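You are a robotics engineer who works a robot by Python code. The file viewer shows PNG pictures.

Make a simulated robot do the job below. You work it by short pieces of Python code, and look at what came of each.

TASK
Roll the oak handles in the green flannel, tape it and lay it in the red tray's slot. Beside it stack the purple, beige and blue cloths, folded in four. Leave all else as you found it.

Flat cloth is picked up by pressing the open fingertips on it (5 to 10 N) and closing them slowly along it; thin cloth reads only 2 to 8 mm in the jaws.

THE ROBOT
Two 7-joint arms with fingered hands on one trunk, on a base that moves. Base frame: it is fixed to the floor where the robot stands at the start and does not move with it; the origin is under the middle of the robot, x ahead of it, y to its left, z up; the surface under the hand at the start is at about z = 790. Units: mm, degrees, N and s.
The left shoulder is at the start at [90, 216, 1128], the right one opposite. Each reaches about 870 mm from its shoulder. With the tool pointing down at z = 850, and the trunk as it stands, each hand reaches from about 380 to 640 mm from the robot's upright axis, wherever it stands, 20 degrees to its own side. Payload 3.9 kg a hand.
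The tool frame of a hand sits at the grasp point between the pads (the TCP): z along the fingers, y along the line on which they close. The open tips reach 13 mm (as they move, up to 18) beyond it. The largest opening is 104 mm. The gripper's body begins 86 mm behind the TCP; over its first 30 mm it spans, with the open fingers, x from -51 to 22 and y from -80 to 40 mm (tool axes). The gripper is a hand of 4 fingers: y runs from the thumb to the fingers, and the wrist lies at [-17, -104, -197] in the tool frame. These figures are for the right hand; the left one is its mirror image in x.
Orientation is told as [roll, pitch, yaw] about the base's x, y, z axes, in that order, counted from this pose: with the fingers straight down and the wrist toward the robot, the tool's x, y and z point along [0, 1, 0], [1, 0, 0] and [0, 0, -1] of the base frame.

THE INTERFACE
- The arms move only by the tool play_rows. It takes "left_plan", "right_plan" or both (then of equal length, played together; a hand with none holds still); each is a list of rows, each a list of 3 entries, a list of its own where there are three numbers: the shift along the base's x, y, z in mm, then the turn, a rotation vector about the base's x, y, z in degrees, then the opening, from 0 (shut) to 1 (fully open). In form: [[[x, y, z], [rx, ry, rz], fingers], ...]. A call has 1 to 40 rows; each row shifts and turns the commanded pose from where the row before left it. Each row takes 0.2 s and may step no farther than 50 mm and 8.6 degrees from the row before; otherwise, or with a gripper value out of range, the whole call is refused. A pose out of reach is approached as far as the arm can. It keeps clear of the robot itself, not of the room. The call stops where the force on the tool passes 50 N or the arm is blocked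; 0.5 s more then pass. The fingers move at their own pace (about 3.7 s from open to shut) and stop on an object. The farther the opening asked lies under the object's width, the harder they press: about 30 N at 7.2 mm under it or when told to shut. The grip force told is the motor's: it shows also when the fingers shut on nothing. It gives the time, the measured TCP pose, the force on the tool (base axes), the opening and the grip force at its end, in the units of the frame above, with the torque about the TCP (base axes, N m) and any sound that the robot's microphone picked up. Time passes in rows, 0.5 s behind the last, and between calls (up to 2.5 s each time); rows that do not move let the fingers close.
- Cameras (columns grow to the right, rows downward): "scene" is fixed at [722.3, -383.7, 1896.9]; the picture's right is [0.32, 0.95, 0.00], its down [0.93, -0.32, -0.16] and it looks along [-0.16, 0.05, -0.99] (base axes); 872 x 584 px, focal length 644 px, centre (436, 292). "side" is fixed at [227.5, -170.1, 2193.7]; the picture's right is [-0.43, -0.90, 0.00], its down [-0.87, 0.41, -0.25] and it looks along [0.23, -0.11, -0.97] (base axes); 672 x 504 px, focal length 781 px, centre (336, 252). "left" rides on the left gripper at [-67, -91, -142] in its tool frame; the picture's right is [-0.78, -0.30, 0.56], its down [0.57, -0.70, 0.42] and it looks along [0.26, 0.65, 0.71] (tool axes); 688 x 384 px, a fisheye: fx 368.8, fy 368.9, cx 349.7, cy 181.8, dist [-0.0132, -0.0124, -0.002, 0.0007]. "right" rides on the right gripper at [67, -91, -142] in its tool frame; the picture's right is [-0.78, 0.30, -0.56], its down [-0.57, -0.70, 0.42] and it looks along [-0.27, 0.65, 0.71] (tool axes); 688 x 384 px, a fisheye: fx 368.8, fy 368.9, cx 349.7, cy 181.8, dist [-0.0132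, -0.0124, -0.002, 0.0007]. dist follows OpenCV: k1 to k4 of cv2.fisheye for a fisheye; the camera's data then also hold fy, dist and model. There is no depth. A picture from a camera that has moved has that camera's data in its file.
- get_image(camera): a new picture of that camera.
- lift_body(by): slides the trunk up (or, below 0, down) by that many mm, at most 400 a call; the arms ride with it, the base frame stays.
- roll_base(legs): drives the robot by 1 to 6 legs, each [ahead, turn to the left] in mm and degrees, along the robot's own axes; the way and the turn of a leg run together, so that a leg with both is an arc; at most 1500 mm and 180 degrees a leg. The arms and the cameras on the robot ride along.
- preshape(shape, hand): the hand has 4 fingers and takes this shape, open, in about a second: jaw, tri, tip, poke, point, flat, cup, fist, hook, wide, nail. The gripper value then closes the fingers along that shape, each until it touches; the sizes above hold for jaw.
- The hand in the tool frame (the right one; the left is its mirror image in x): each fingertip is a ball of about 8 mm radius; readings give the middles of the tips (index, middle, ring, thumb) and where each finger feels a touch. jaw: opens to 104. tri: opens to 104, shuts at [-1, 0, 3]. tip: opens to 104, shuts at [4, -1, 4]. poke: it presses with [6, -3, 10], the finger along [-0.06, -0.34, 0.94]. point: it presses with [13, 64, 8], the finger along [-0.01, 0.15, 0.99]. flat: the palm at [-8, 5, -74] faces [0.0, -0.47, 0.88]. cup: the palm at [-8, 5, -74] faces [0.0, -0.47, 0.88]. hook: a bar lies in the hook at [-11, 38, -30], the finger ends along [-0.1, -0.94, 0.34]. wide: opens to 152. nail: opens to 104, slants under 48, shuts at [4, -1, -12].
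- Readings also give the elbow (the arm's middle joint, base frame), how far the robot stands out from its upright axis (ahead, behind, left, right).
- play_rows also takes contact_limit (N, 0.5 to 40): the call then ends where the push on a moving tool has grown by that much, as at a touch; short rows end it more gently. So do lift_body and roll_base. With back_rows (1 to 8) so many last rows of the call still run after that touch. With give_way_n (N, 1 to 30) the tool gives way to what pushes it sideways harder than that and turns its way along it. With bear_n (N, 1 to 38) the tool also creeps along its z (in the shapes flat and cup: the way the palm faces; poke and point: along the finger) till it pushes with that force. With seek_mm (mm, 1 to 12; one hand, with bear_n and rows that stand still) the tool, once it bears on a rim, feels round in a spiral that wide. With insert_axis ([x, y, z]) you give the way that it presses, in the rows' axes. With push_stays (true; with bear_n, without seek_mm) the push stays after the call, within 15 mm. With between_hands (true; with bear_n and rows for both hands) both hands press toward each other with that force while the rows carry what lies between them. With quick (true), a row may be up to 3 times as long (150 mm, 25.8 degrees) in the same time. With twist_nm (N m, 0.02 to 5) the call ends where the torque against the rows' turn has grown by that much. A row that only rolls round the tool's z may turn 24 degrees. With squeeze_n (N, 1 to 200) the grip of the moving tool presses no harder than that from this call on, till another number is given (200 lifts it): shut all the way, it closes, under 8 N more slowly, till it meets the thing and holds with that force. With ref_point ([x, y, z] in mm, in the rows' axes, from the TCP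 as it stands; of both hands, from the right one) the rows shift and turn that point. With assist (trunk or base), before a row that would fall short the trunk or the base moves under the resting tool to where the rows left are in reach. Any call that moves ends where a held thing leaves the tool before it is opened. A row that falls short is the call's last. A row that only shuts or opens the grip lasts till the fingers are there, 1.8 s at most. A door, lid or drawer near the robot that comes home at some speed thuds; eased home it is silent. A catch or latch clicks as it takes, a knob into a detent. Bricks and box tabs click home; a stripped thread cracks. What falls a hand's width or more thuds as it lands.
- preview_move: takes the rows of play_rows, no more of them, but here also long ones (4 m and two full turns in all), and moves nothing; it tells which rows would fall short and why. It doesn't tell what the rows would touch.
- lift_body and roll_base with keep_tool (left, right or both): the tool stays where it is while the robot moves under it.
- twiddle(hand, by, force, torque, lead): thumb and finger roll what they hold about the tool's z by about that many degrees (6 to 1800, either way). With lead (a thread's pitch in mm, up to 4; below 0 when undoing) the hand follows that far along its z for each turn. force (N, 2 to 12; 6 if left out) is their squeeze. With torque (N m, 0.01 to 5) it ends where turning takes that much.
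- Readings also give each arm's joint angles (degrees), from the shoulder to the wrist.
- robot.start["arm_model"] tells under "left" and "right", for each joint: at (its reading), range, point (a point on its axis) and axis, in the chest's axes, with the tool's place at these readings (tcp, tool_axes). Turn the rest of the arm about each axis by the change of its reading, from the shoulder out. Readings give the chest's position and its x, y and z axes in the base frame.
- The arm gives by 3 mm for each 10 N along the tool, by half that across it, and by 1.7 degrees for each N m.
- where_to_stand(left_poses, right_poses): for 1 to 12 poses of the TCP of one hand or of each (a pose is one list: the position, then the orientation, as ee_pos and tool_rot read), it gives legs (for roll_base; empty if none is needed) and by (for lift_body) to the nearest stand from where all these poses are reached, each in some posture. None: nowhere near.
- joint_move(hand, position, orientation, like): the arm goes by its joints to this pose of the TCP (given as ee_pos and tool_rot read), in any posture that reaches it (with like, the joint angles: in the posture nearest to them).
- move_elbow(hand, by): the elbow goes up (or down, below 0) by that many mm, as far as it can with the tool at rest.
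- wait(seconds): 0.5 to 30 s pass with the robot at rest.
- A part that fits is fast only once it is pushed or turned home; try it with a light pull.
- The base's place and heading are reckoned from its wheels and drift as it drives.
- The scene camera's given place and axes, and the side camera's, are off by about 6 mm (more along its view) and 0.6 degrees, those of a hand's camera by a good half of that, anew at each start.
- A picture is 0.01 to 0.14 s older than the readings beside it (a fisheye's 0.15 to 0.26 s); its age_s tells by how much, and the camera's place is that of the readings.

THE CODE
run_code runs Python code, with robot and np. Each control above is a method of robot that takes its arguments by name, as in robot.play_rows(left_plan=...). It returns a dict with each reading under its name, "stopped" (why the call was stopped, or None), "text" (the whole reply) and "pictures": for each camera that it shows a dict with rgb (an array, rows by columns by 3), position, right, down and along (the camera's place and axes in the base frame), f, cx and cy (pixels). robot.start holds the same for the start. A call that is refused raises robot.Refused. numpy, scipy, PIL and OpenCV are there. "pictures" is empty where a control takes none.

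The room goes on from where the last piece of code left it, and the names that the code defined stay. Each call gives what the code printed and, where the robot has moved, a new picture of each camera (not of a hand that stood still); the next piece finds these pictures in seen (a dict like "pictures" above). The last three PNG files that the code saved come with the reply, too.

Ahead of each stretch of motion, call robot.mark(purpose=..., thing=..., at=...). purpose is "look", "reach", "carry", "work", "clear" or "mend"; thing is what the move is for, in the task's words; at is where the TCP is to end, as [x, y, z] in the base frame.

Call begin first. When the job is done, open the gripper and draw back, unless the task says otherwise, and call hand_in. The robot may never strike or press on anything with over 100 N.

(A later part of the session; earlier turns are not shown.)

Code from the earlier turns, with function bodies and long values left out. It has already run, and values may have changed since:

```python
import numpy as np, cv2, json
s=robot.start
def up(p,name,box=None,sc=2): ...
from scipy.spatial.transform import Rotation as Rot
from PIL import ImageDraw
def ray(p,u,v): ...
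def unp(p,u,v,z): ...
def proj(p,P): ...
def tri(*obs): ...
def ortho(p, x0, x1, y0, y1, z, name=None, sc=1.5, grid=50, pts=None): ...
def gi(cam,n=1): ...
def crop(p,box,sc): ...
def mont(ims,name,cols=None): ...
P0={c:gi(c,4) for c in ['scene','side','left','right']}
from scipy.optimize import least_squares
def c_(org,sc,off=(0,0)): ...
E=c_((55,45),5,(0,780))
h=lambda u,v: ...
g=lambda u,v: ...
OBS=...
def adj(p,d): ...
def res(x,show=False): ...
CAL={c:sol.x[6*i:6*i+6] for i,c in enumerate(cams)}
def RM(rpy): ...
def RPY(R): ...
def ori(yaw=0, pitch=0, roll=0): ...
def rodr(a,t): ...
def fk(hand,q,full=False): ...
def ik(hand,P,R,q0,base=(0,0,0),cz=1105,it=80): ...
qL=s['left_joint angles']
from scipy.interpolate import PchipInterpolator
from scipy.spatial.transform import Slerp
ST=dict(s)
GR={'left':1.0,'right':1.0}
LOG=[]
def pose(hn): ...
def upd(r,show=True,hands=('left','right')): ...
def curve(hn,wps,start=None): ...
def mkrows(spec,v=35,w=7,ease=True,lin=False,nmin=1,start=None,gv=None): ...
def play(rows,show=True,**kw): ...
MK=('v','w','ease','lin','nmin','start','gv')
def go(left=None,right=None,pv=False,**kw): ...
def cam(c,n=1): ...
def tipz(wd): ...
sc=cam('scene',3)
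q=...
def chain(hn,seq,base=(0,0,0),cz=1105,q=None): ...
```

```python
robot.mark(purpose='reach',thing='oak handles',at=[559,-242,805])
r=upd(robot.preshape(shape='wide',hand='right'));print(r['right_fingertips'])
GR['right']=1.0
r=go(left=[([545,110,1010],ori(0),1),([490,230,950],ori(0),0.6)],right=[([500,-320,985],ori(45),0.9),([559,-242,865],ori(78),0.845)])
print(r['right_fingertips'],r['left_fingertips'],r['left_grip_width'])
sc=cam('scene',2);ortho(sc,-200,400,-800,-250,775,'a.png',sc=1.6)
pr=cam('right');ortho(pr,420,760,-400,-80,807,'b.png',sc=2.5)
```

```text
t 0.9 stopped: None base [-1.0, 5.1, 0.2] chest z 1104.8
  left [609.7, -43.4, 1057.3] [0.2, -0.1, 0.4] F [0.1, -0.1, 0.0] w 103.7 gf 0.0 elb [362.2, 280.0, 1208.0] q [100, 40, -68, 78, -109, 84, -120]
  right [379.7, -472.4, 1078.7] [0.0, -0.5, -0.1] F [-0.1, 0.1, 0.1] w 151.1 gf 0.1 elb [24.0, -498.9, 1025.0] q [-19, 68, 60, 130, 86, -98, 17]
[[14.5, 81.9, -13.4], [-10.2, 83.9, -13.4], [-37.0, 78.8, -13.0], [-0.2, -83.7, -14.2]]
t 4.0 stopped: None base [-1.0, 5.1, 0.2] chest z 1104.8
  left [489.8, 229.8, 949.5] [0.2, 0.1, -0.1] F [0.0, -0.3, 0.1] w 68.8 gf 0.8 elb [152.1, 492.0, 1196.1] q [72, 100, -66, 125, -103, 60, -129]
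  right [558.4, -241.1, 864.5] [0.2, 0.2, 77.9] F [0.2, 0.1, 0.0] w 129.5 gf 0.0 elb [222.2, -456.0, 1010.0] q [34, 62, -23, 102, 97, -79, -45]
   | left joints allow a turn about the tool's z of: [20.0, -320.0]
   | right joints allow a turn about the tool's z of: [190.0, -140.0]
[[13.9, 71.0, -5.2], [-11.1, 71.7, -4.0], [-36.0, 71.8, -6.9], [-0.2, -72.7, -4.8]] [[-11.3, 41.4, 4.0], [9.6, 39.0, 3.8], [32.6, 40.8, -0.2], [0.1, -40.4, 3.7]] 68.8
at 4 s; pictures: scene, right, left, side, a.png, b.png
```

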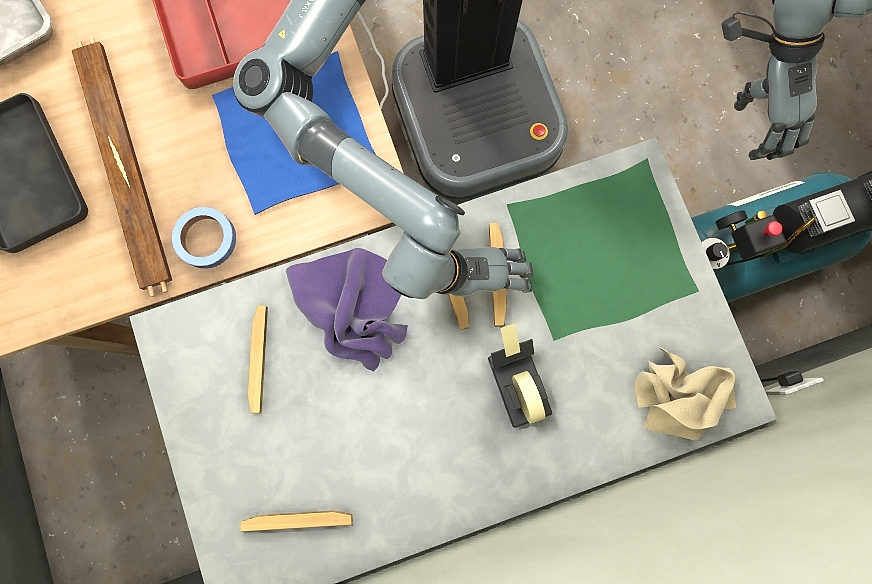

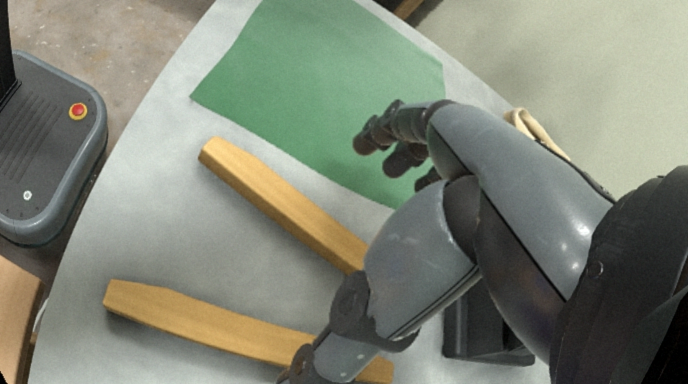

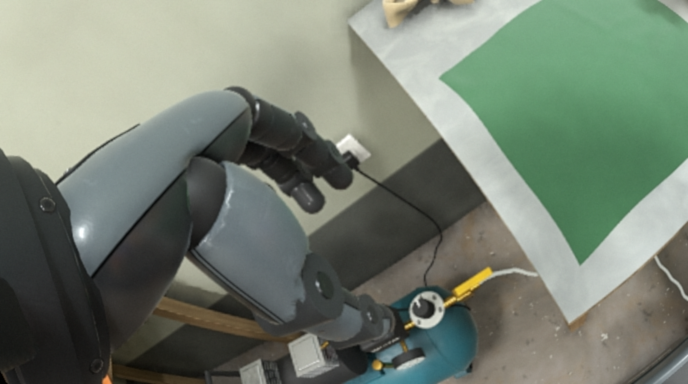

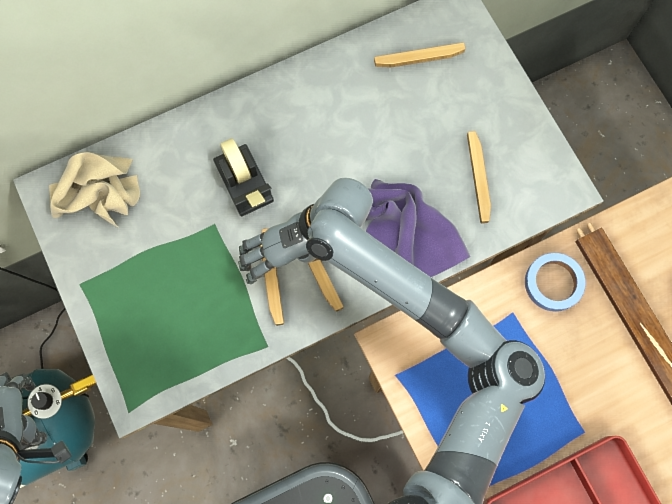

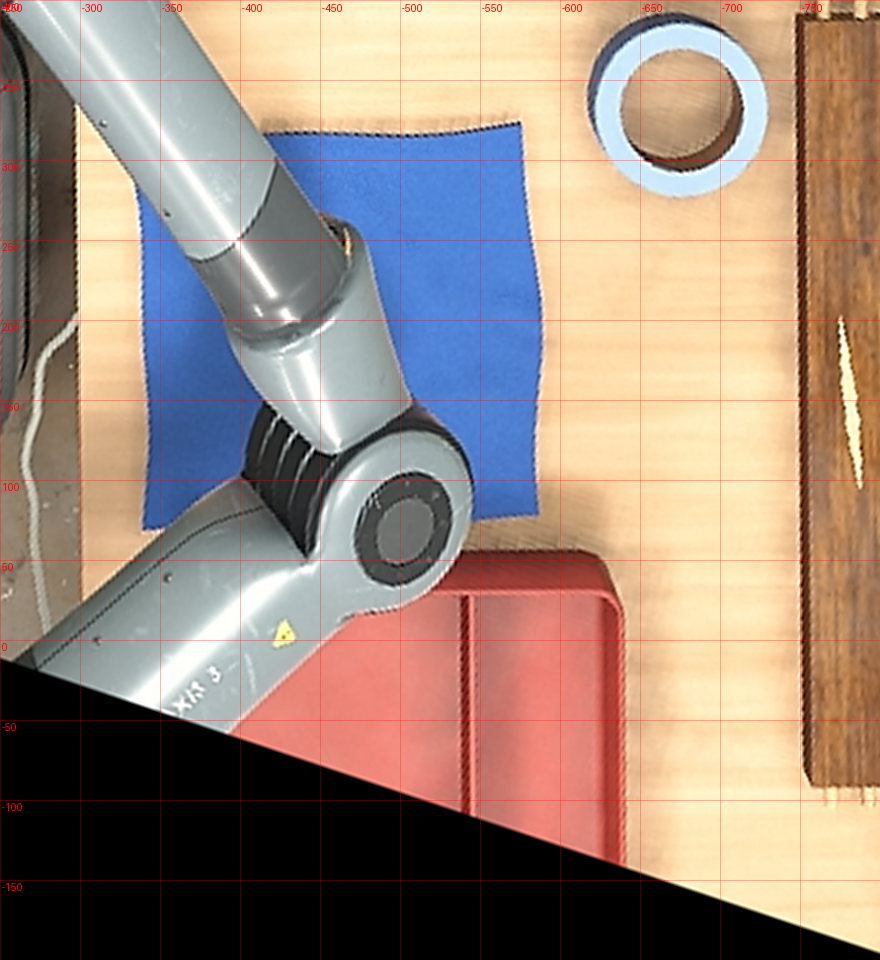

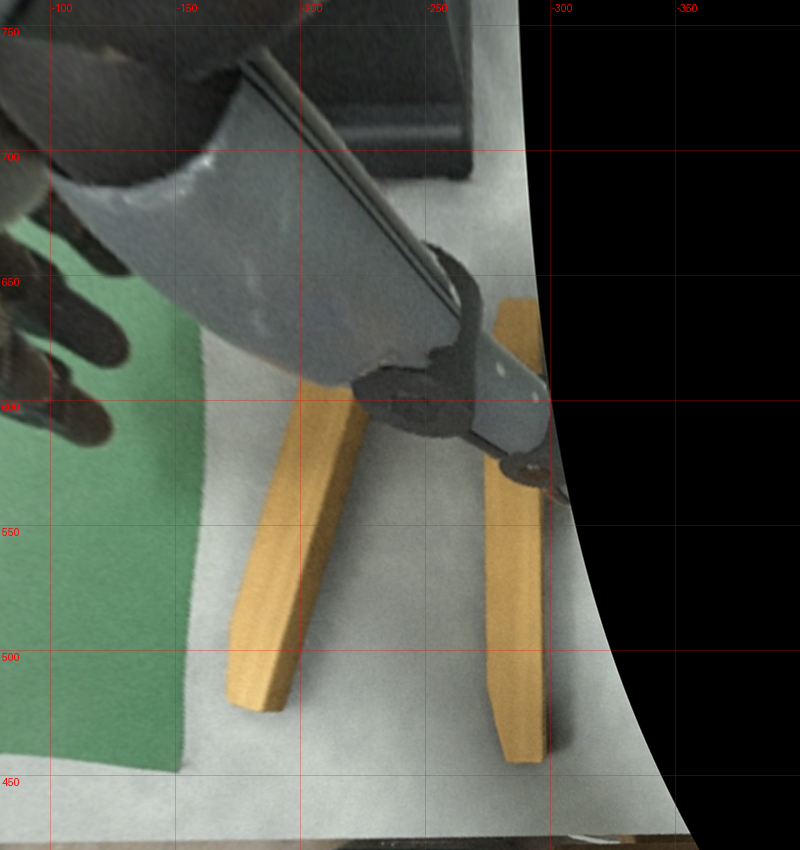

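```python
go(right=[([558,-242,812],ori(78),0.845)],show=False)
r=go(right=[([558,-242,786],ori(78),0.845)],v=3,ease=False,contact_limit=3)
print(r['right_fingertips'])
```

```text
t 6.6 stopped: stopped in row 3 (right hand): the force on the tool changed by as much as was asked; the commanded pose now lies on the row's line, as far along as the tool got base [-1.0, 5.1, 0.2] chest z 1104.8
  right [558.6, -242.1, 811.0] [-0.3, -0.1, 78.2] F [0.3, 0.2, 0.7] w 129.7 gf 0.0 elb [214.8, -450.8, 988.9] q [30, 59, -25, 100, 94, -74, -49]
   | right_touch: [-, [-12.5, 76.5, 3.2], -, -]
   | right joints allow a turn about the tool's z of: [140.0, -140.0]
   | stopped in row 3 (right hand): the force on the tool changed by as much as was asked; the commanded pose now lies on the row's line, as far along as the tool got
[[13.9, 71.0, -5.2], [-11.1, 71.7, -4.0], [-36.0, 71.8, -6.9], [-0.2, -72.7, -4.8]]
at 7 s; pictures: scene, right, left, side
```

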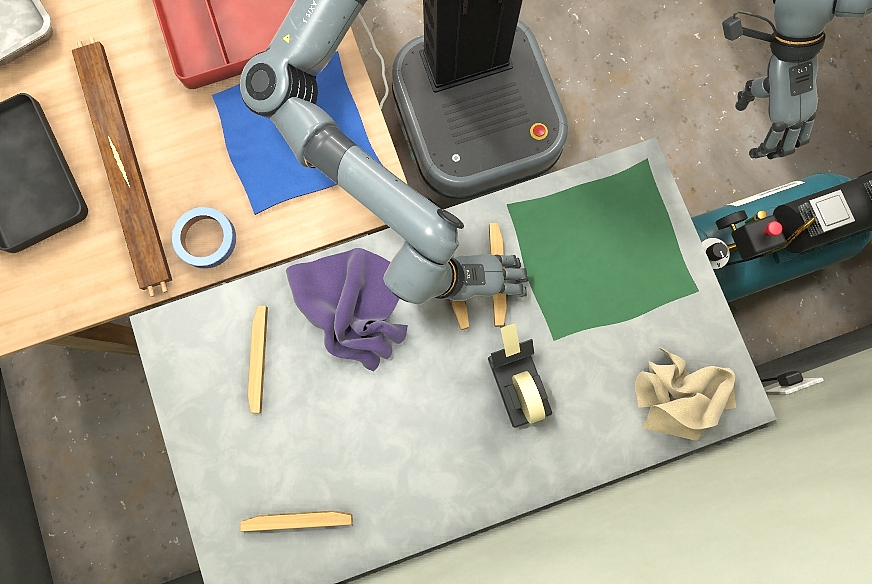

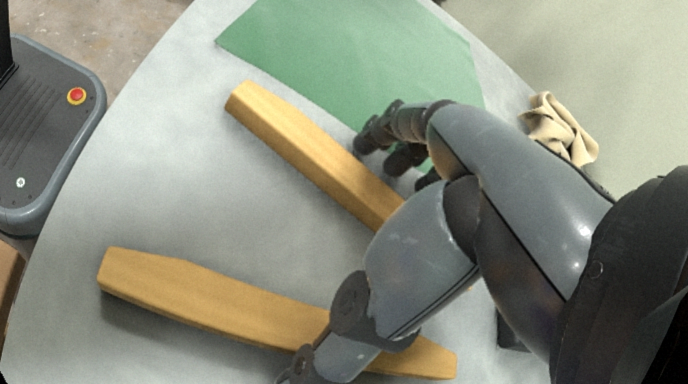

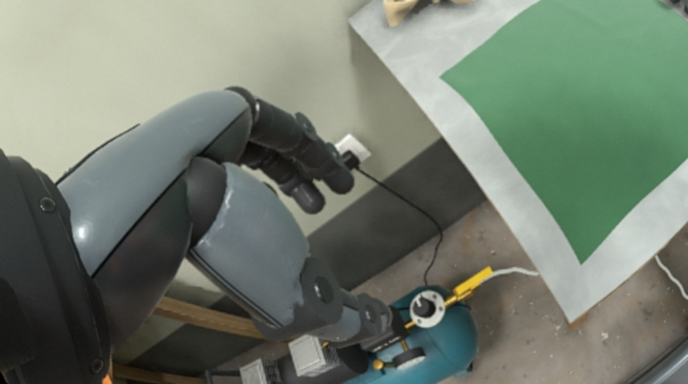

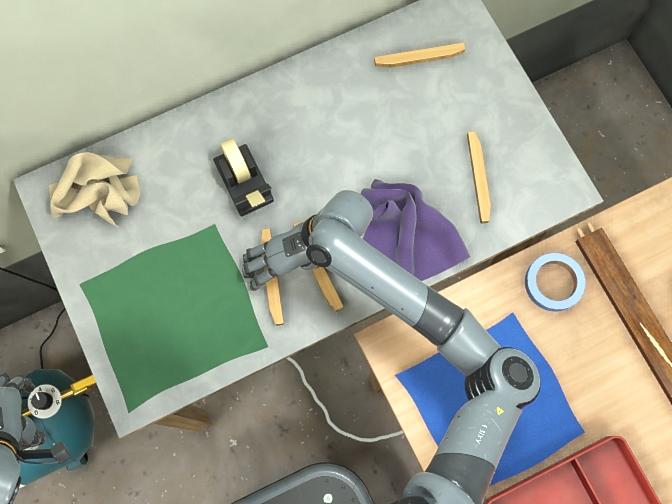

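```python
pr2=cam('right',3);pl2=cam('left',3)
mont([crop(pr,(80,70,280,330),3.5),crop(pr2,(80,20,280,310),3.5)],'a.png')
mont([crop(pr2,(330,80,480,210),6),crop(pl2,(420,50,688,340),3)],'b.png')
print(pr['position'],pr2['position'],pl2['position'])
```

```text
[ 474.5 -316.  1007.1] [ 473.8 -317.8  952.3] [ 399.5  163.7 1092.1]
at 7 s; pictures: a.png, b.png
```

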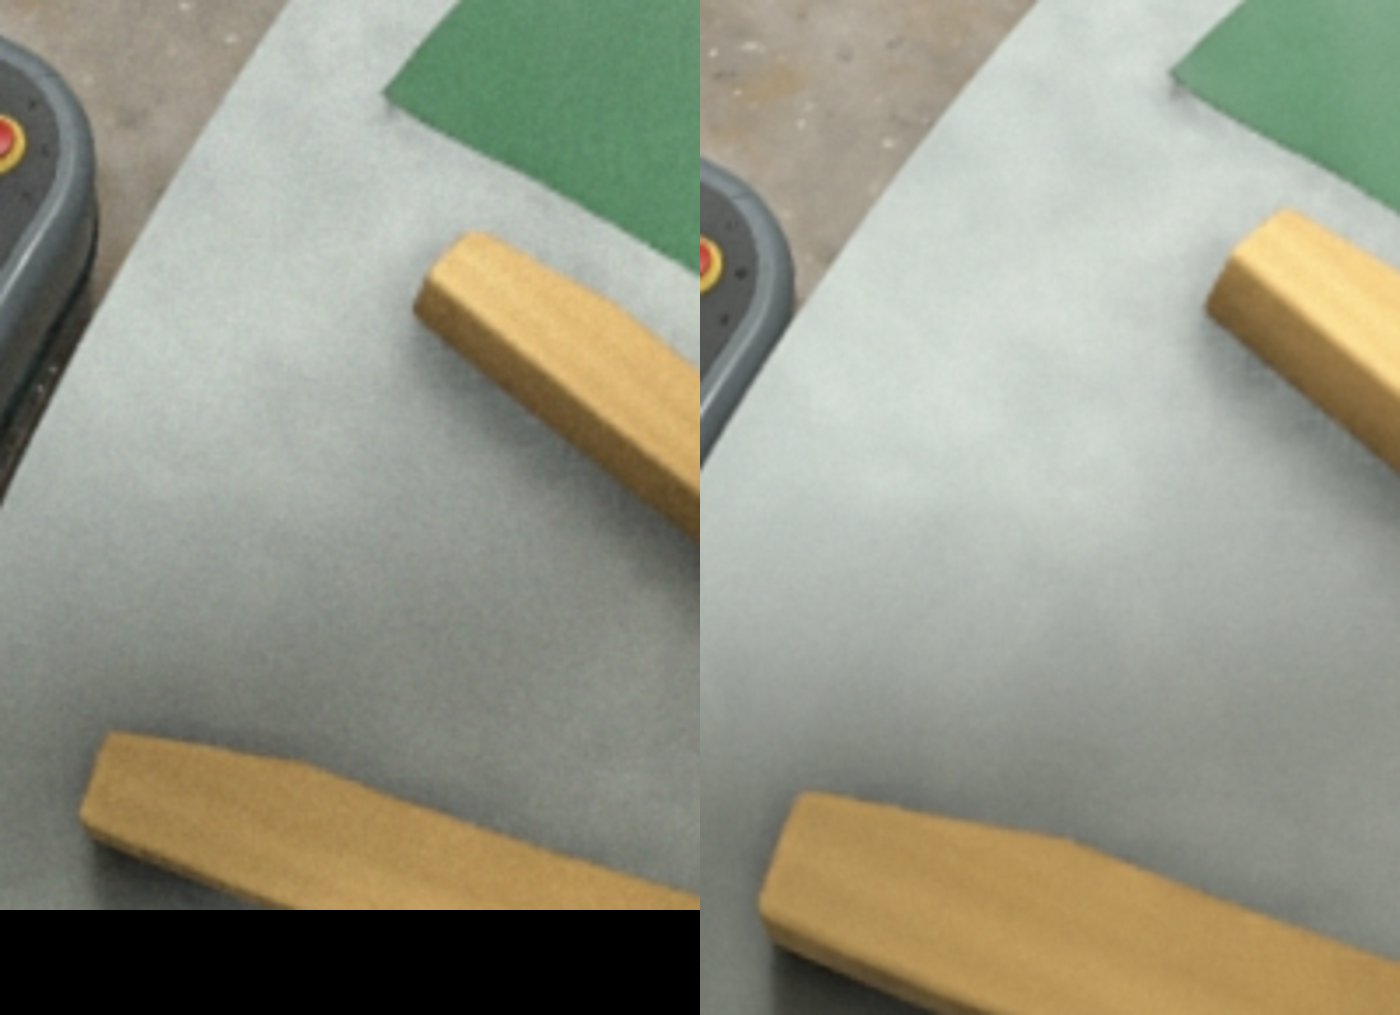

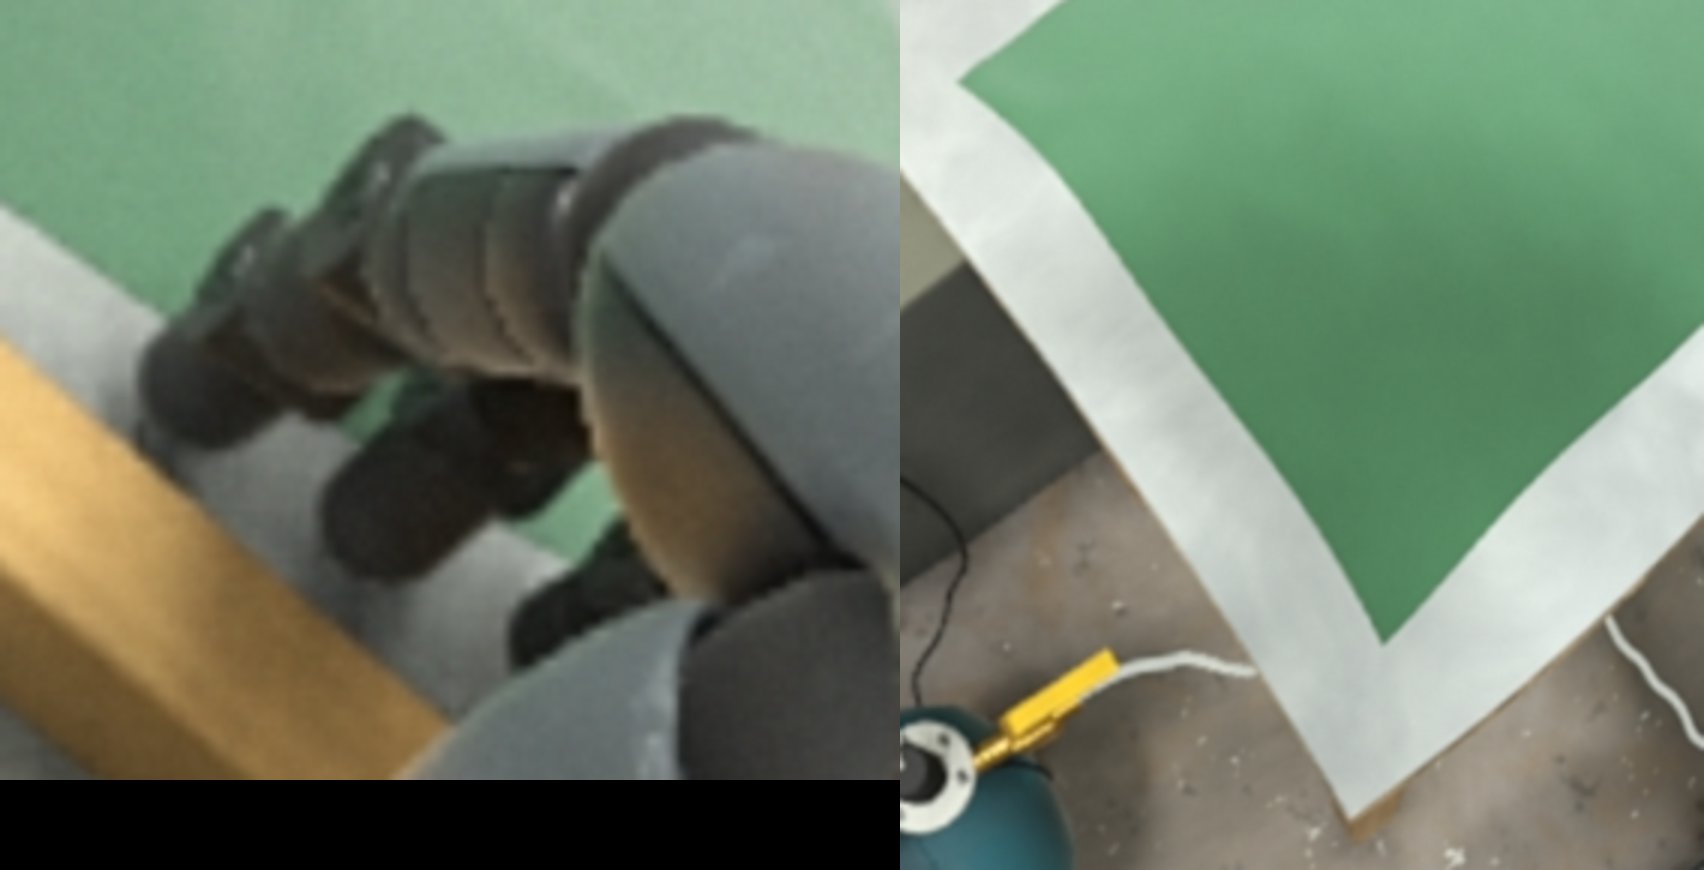

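```python
G1=c_((80,70),3.5);G2=c_((80,20),3.5,(700,0));G3=c_((420,50),3,(900,0))
P0['r1']=pr;P0['r2']=pr2;P0['l2']=pl2
OBS['g1'].update(r1=G1(384,92),r2=G2(1170,72))
OBS['H1 ns'].update(r1=G1(430,277),r2=G2(1235,254))
OBS['H1 nt'].update(r1=G1(472,230),r2=G2(1283,207))
OBS['H2 nt'].update(r1=G1(108,731),r2=G2(800,793))
OBS['H2 ns'].update(r1=G1(80,815),r2=G2(760,905))
OBS['H1 ns bot']=dict(r1=G1(414,310),r2=G2(1204,308),right=E(98,1166))
OBS['g3']=dict(scene=h(1397,581),side=(80.0,285.0),l2=G3(957,80))
OBS['g4']=dict(scene=(648,158.5),side=g(322,1033),l2=G3(1384,646))
OBS['tabnearL']=dict(scene=(655,138.5),side=g(299,1095),l2=G3(1350,819))
cams=['scene','side','left','right','r1','r2','l2'];names=list(OBS);NC=len(cams)
X0=np.array([tri(*[(P0[c],*uv) for c,uv in OBS[n].items()])[0] for n in names])
def res(x,show=False):
    cs={c:adj(P0[c],x[6*i:6*i+6]) for i,c in enumerate(cams)};X=x[6*NC:].reshape(-1,3);r=[]
    for n,P in zip(names,X):
        e=[(proj(cs[c],P)-np.array(uv)) for c,uv in OBS[n].items()]
        if show:print(n,P.round(1),np.round([np.linalg.norm(k) for k in e],1))
        r+=list(np.concatenate(e)/0.6)
    d=dict(zip(names,X))
    r+=[(d['tabR'][2]-d['tabfarL'][2])/1.5,(d['tabR'][2]-d['tabnearL'][2])/1.5,(d['H1 ns bot'][2]-d['tabnearL'][2])/1.5]
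    for i,c in enumerate(cams):
        sp,sa=(6,.5) if i<2 else (4,.4)
        r+=list(x[6*i:6*i+3]/sp)+list(x[6*i+3:6*i+6]/sa)
    r+=list((x[24:27]-x[30:33])/0.7)+list((x[27:30]-x[33:36])/0.1)
    return np.array(r)
sol=least_squares(res,np.r_[np.zeros(6*NC),X0.ravel()],loss='soft_l1')
res(sol.x,True);print(sol.x[:6*NC].reshape(NC,6).round(2))
```

```text
tape tip -y [ 662.5 -244.4  923.9] [0.1 0.2 0.1]
tape tip +y [ 663.5 -220.4  922.3] [0.1 0.5 0.2]
tape base -y [ 706.3 -243.7  870.6] [0.4 0.5]
tape base +y [ 705.8 -220.6  868.7] [0.3 0.4 0.5]
plate +y [ 693.7 -195.8  881. ] [0.9 1.1 4.2]
plate -y [ 693.8 -266.9  884.6] [0.1 0.1 0.1]
H1 ns [ 478.1 -186.5  815.1] [0.8 1.4 0.2 0.2 0.4 0.5]
H1 fs [ 648.3 -236.8  816.5] [0.2 0.3 0.4 0.5]
H1 nt [ 481.5 -172.8  814.7] [0.4 0.3 0.1 0.9 0.6 0.3]
H1 ft [ 652.6 -223.1  816.5] [0.3 0.4 0.1 0.2]
H2 ns [ 458.3 -294.2  813.2] [0.2 0.4 0.7 0.3 0.3]
H2 fs [ 636.1 -293.2  816.9] [0.5 0.3 0.3 0.1]
H2 nt [ 458.1 -281.   813.2] [0.1 0.2 0.7 0.3 0.2]
H2 ft [ 636.7 -279.2  815.6] [0.2 0.2 0.1 0.6]
g1 [ 453.1 -144.3  803.4] [0.4 0.5 2.  0.1 0.4]
g2 [ 703.9 -148.6  803.2] [0.7 0.2 0.6 0.4]
tabR [ 433.1 -825.   797. ] [0.3 0.3]
tabfarL [952.2 161.3 796.4] [0.5 0.6]
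wood [ 411.9 -297.4  777.7] [0.2 0.5 0.6]
b1 [ 311.2 -328.6  782.3] [0.2 0.4 0.5]
b2 [  73.  -337.7  791.1] [0.5 0.4]
pc [ 514.6 -344.8  802.9] [0.1 0.1 0.1]
h4a [ 830.8 -735.5  817.8] [0.2 0.3]
h4b [ 878.3 -563.9  817.4] [0.1 0.1]
H1 ns bot [ 478.3 -184.6  799.4] [0.1 0.2 0.8]
g3 [703.2 119.5 803.1] [0.1 0.2 0.1]
g4 [451.6 124.3 802. ] [0.6 0.3 0.1]
tabnearL [419.6 154.1 797.7] [0.5 0.4 0. ]
[[ 1.27  5.68  3.34  0.35 -0.53  0.26]
 [ 0.17 -3.01  0.23  0.02 -0.12 -0.06]
 [-5.   -3.45 -2.61  0.09 -0.04 -0.19]
 [-0.02  0.98  2.14  0.24  0.05  0.04]
 [ 1.97  1.92  0.8   0.18 -0.13 -0.03]
 [ 1.61  1.6   0.28  0.14 -0.11 -0.06]
 [-0.75 -2.63 -2.56 -0.1   0.18 -0.2 ]]
at 7 s; pictures: none, as the robot has not moved
```

```python
CAL={c:sol.x[6*i:6*i+6] for i,c in enumerate(cams)}
def tips(hn):
    P,R=pose(hn);return P+np.array(ST[hn+'_fingertips'])@R.T
def overlay(p,pts,box,sc,rad=8):
    I=crop(p,box,sc);d=ImageDraw.Draw(I)
    for X in pts:
        u,v=(proj(p,X)-np.array(box[:2]))*sc;r=rad*p['f']/np.linalg.norm(X-p['position'])*sc
        d.ellipse([u-r,v-r,u+r,v+r],outline=(255,0,0))
    return I
T=tips('right');print(T.round(1))
sc=cam('scene',3);sd=cam('side',3)
mont([overlay(pr2,T,(330,80,480,210),5),overlay(sc,T,(440,230,560,320),7),overlay(sd,T,(220,215,340,305),7),overlay(pr2,T,(250,290,380,384),6)],'a.png',2)
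ortho(pr2,440,720,-330,-80,803,'b.png',sc=3,pts=T)
r=upd(robot.wait(seconds=0.5),hands=['right']);print(r['right_moment'])
```

```text
[[ 559.5 -169.8  816.3]
 [ 584.1 -174.2  815.2]
 [ 608.5 -179.2  818.2]
 [ 543.9 -313.3  815.7]]
t 7.1 stopped: None base [-1.0, 5.1, 0.2] chest z 1104.8
  right [558.7, -242.0, 811.4] [-0.3, -0.2, 78.2] F [0.0, 0.1, 1.4] w 129.3 gf 0.1 elb [214.8, -450.8, 988.9] q [30, 59, -25, 100, 94, -74, -49]
   | left_mean force: [-0.28, -0.01, 0.06]
   | right_mean force: [0.06, 0.01, 1.19]
   | right_touch: [-, [-11.4, 76.2, 4.8], -, -]
[0.07, 0.0, 0.03]
at 7 s; pictures: scene, side, a.png, b.png
```

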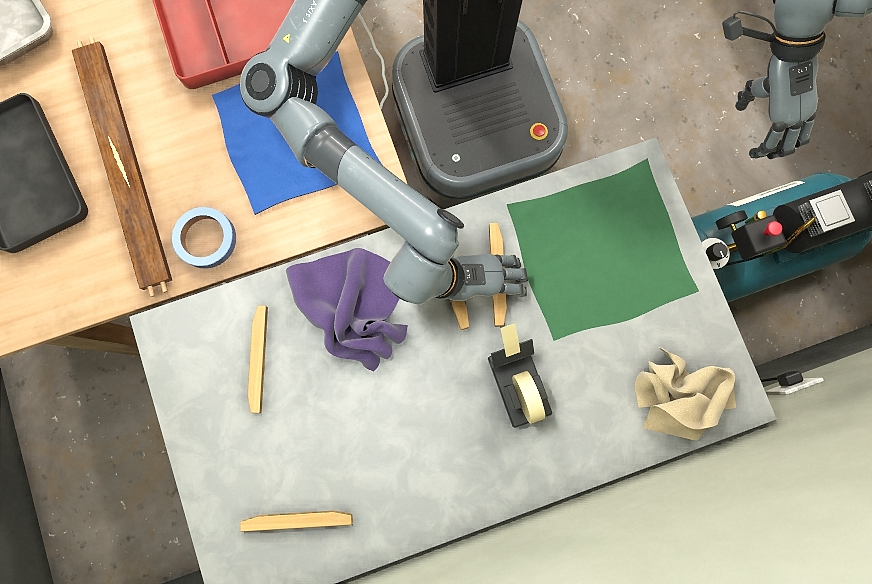

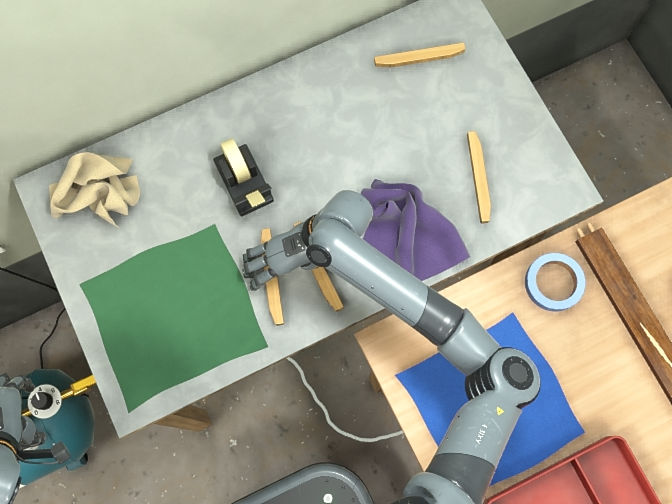

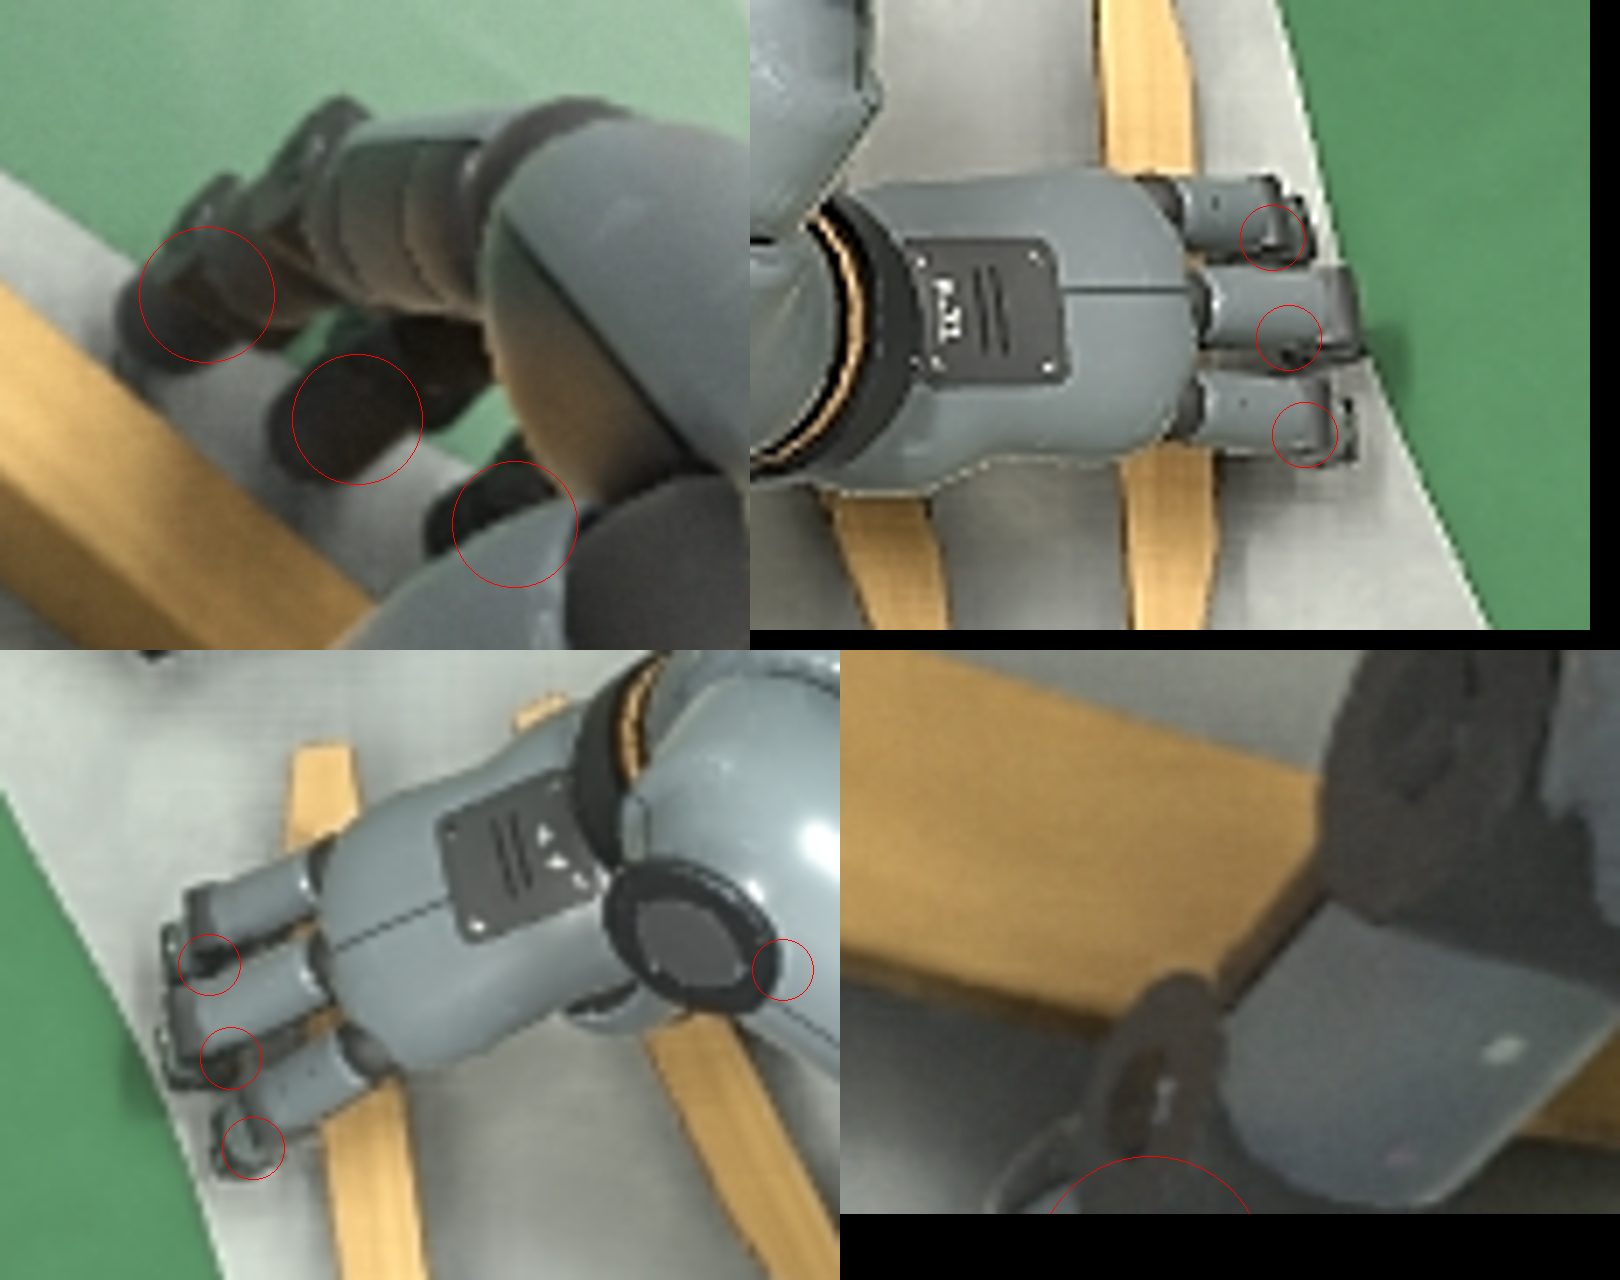

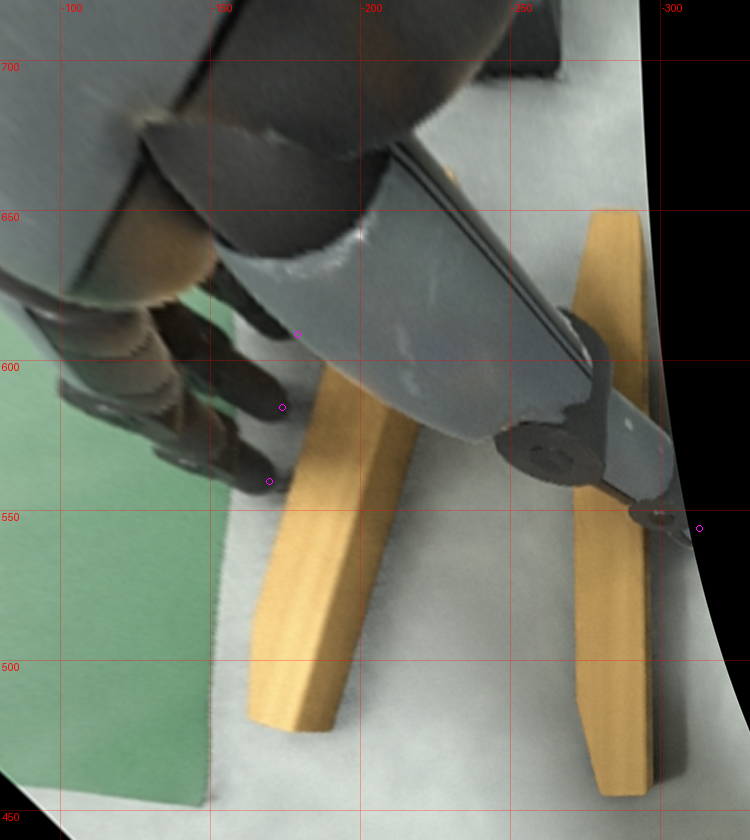

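```python
robot.mark(purpose='reach',thing='oak handles',at=[559,-242,821])
rows=[[[0,0,2.5],[0,0,0],0.845]]
for f in np.linspace(0.845,0.68,6)[1:]: rows.append([[0,0,1.55],[0,0,0],float(f)])
for f in np.linspace(0.68,0.32,11)[1:]: rows.append([[0,0,0],[0,0,0],float(f)])
rows+=[[[0,0,0],[0,0,0],0.0]]
r=play({'right_plan':rows},squeeze_n=14);print(r['right_fingertips'])
```

```text
t 17.7 stopped: None base [-1.0, 5.1, 0.2] chest z 1104.8
  right [558.1, -242.6, 821.1] [-0.2, 0.0, 78.2] F [-0.1, -0.1, -0.5] w 39.1 gf 14.1 elb [216.1, -452.2, 992.9] q [30, 60, -25, 100, 94, -75, -48]
   | left_mean force: [-0.28, 0.02, 0.05]
   | right_mean force: [0.0, 0.08, -0.39]
   | right_touch: [[8.7, 22.2, 4.0], [-10.8, 23.0, 3.7], [-31.5, 21.6, -0.5], [0.8, -21.9, 2.9]]
   | right joints allow a turn about the tool's z of: [140.0, -140.0]
[[9.4, 27.6, 4.0], [-11.0, 28.3, 4.0], [-32.3, 27.7, -0.4], [-0.2, -27.8, 3.5]]
at 18 s; pictures: scene, right, side
```

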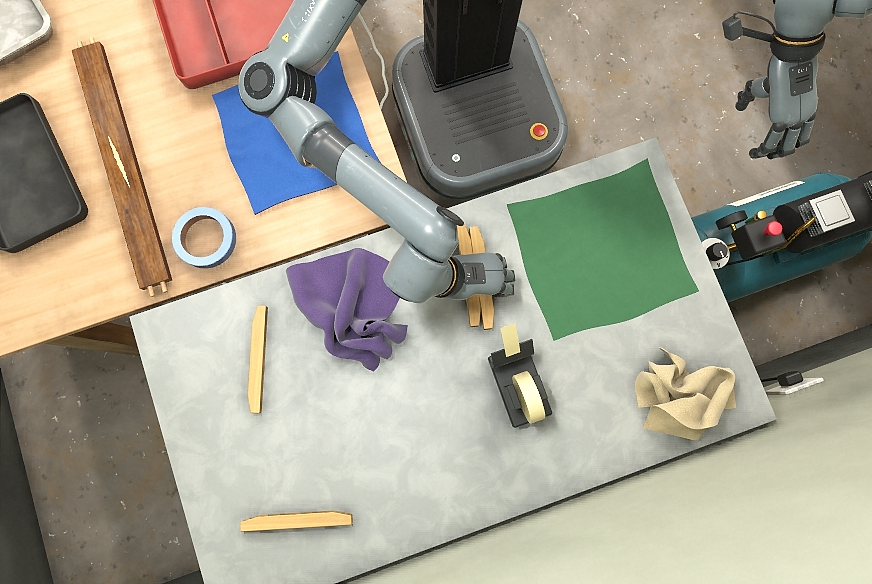

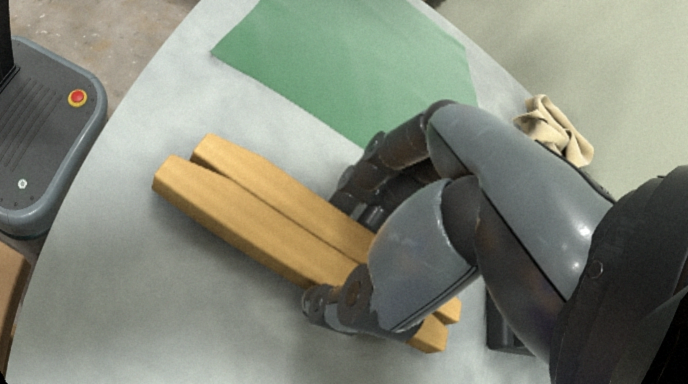

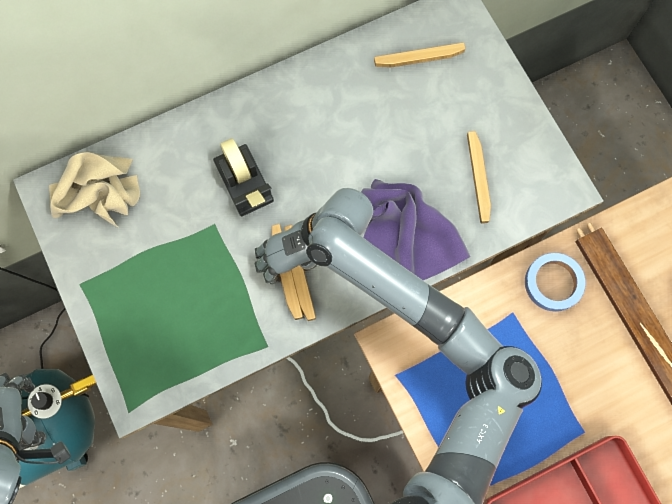

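```python
sc=cam('scene',2);P,R=pose('right')
ends=[unp(sc,u,v,816) for u,v in[(462,226),(475,226),(474.5,326.5),(489,329)]]
print([(R.T@(e-P)).round(1) for e in ends])
robot.mark(purpose='carry',thing='oak handles',at=[583,-12,826])
go(right=[([558,-238,862],ori(76),0),([575,-120,880],ori(35),0),([583,-12,838],ori(0),0)],show=False)
r=go(right=[([583,-12,816],ori(0),0)],v=2.5,ease=False,contact_limit=3)
```

```text
[array([90.9, -9.8,  4.8]), array([88.3, 12.7,  4.8]), array([-85.3, -10.8,   5.4]), array([-92.4,  13. ,   5.4])]
t 25.4 stopped: stopped in row 9 (right hand): the force on the tool changed by as much as was asked; the commanded pose now lies on the row's line, as far along as the tool got base [-1.0, 5.1, 0.2] chest z 1104.5
  right [583.2, -12.3, 820.4] [0.3, -0.2, 0.0] F [-0.1, 0.0, 0.5] w 39.1 gf 13.8 elb [296.0, -317.0, 935.1] q [44, 30, -55, 106, 19, -87, 68]
   | right_touch: [[8.7, 22.4, 4.1], [-12.0, 21.9, 3.9], [-31.4, 21.6, 0.1], [-0.2, -21.8, 2.6]]
   | right joints allow a turn about the tool's z of: [50.0, -180.0]
   | stopped in row 9 (right hand): the force on the tool changed by as much as was asked; the commanded pose now lies on the row's line, as far along as the tool got
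at 25 s; pictures: scene, right, side
```

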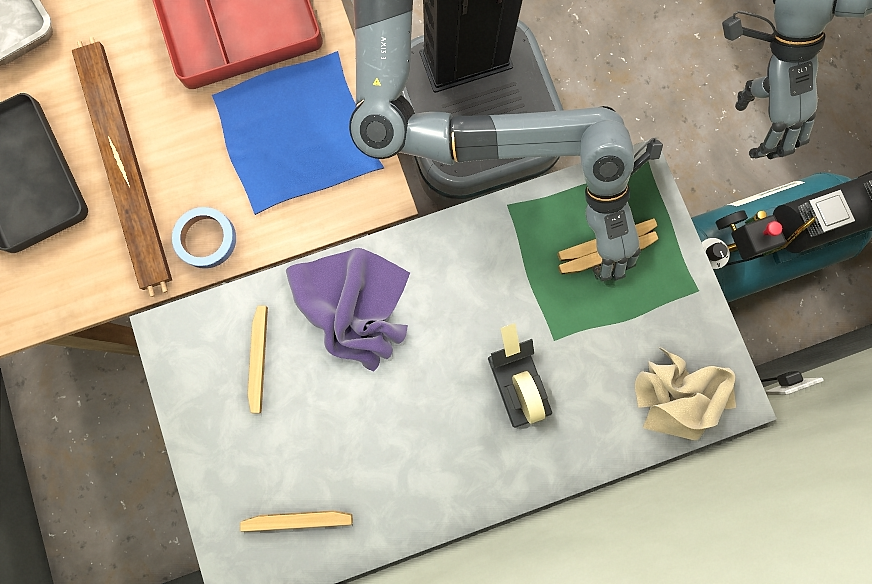

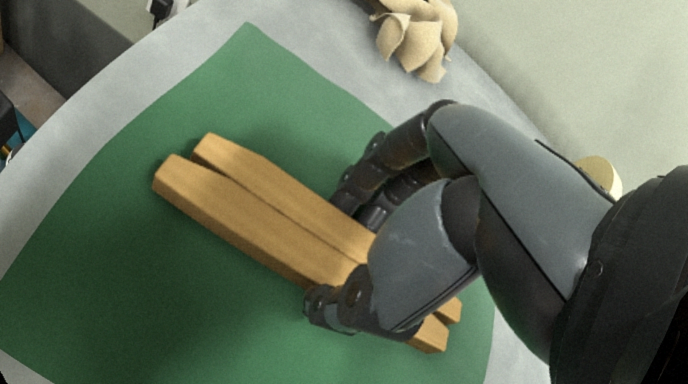

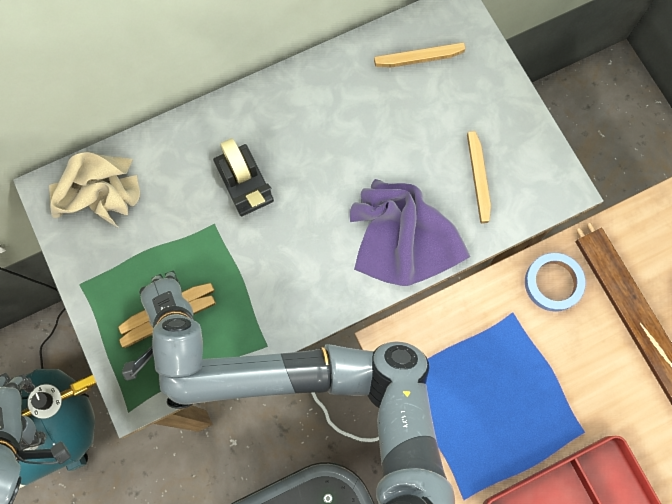

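```python
robot.mark(purpose='clear',thing='oak handles',at=[600,-330,930])
play({'right_plan':[[[0,0,0],[0,0,0],0.38]]},show=False)
r=go(right=[([583,-14,865],ori(0),0.38),([590,-160,960],ori(-5,-2,-3),0.38),([625,-480,945],ori(-12,-4,-8),0.36)])
sc=cam('scene',2);sd=cam('side',2)
print('leg foot',unp(sd,208,428,0).round(),unp(sd,200,431,0).round(),'hose',[unp(sd,u,v,5).round()[:2] for u,v in[(289,358),(313,393),(330,425),(365,440),(402,433)]],'wood leg',unp(sd,376,390,0).round())
ortho(sc,420,740,-180,160,808,'a.png',sc=2.5)
for b in(150,170,185):
  print(b,ik('right',[853,-650,820],ori(-15.5,-4,-8),ST['right_joint angles'],base=(b,0,0)))
```

```text
t 30.8 stopped: None base [-1.0, 5.1, 0.2] chest z 1104.9
  right [624.2, -480.1, 945.2] [-7.9, -3.9, -11.9] F [0.0, 0.2, 0.3] w 55.7 gf 0.2 elb [183.9, -474.9, 1010.2] q [24, 66, -8, 99, 44, -76, 28]
   | right joints allow a turn about the tool's z of: [140.0, -100.0]
leg foot [450. 113.   0.] [452. 136.   0.] hose [array([ 528., -167.]), array([ 411., -187.]), array([ 313., -192.]), array([ 236., -262.]), array([ 209., -361.])] wood leg [ 344. -348.    0.]
150 (array([ 64.,  54., -67.,  21.,  90., -38.,  -8.]), np.float64(2.1), array([ 465., -394., 1068.]))
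170 (array([ 46.,  55., -22.,  40.,  52., -48.,  -1.]), np.float64(0.0), array([ 443., -424., 1023.]))
185 (array([ 39.,  57., -19.,  48.,  50., -50.,   2.]), np.float64(0.0), array([ 434., -439., 1012.]))
at 31 s; pictures: scene, right, side, a.png
```

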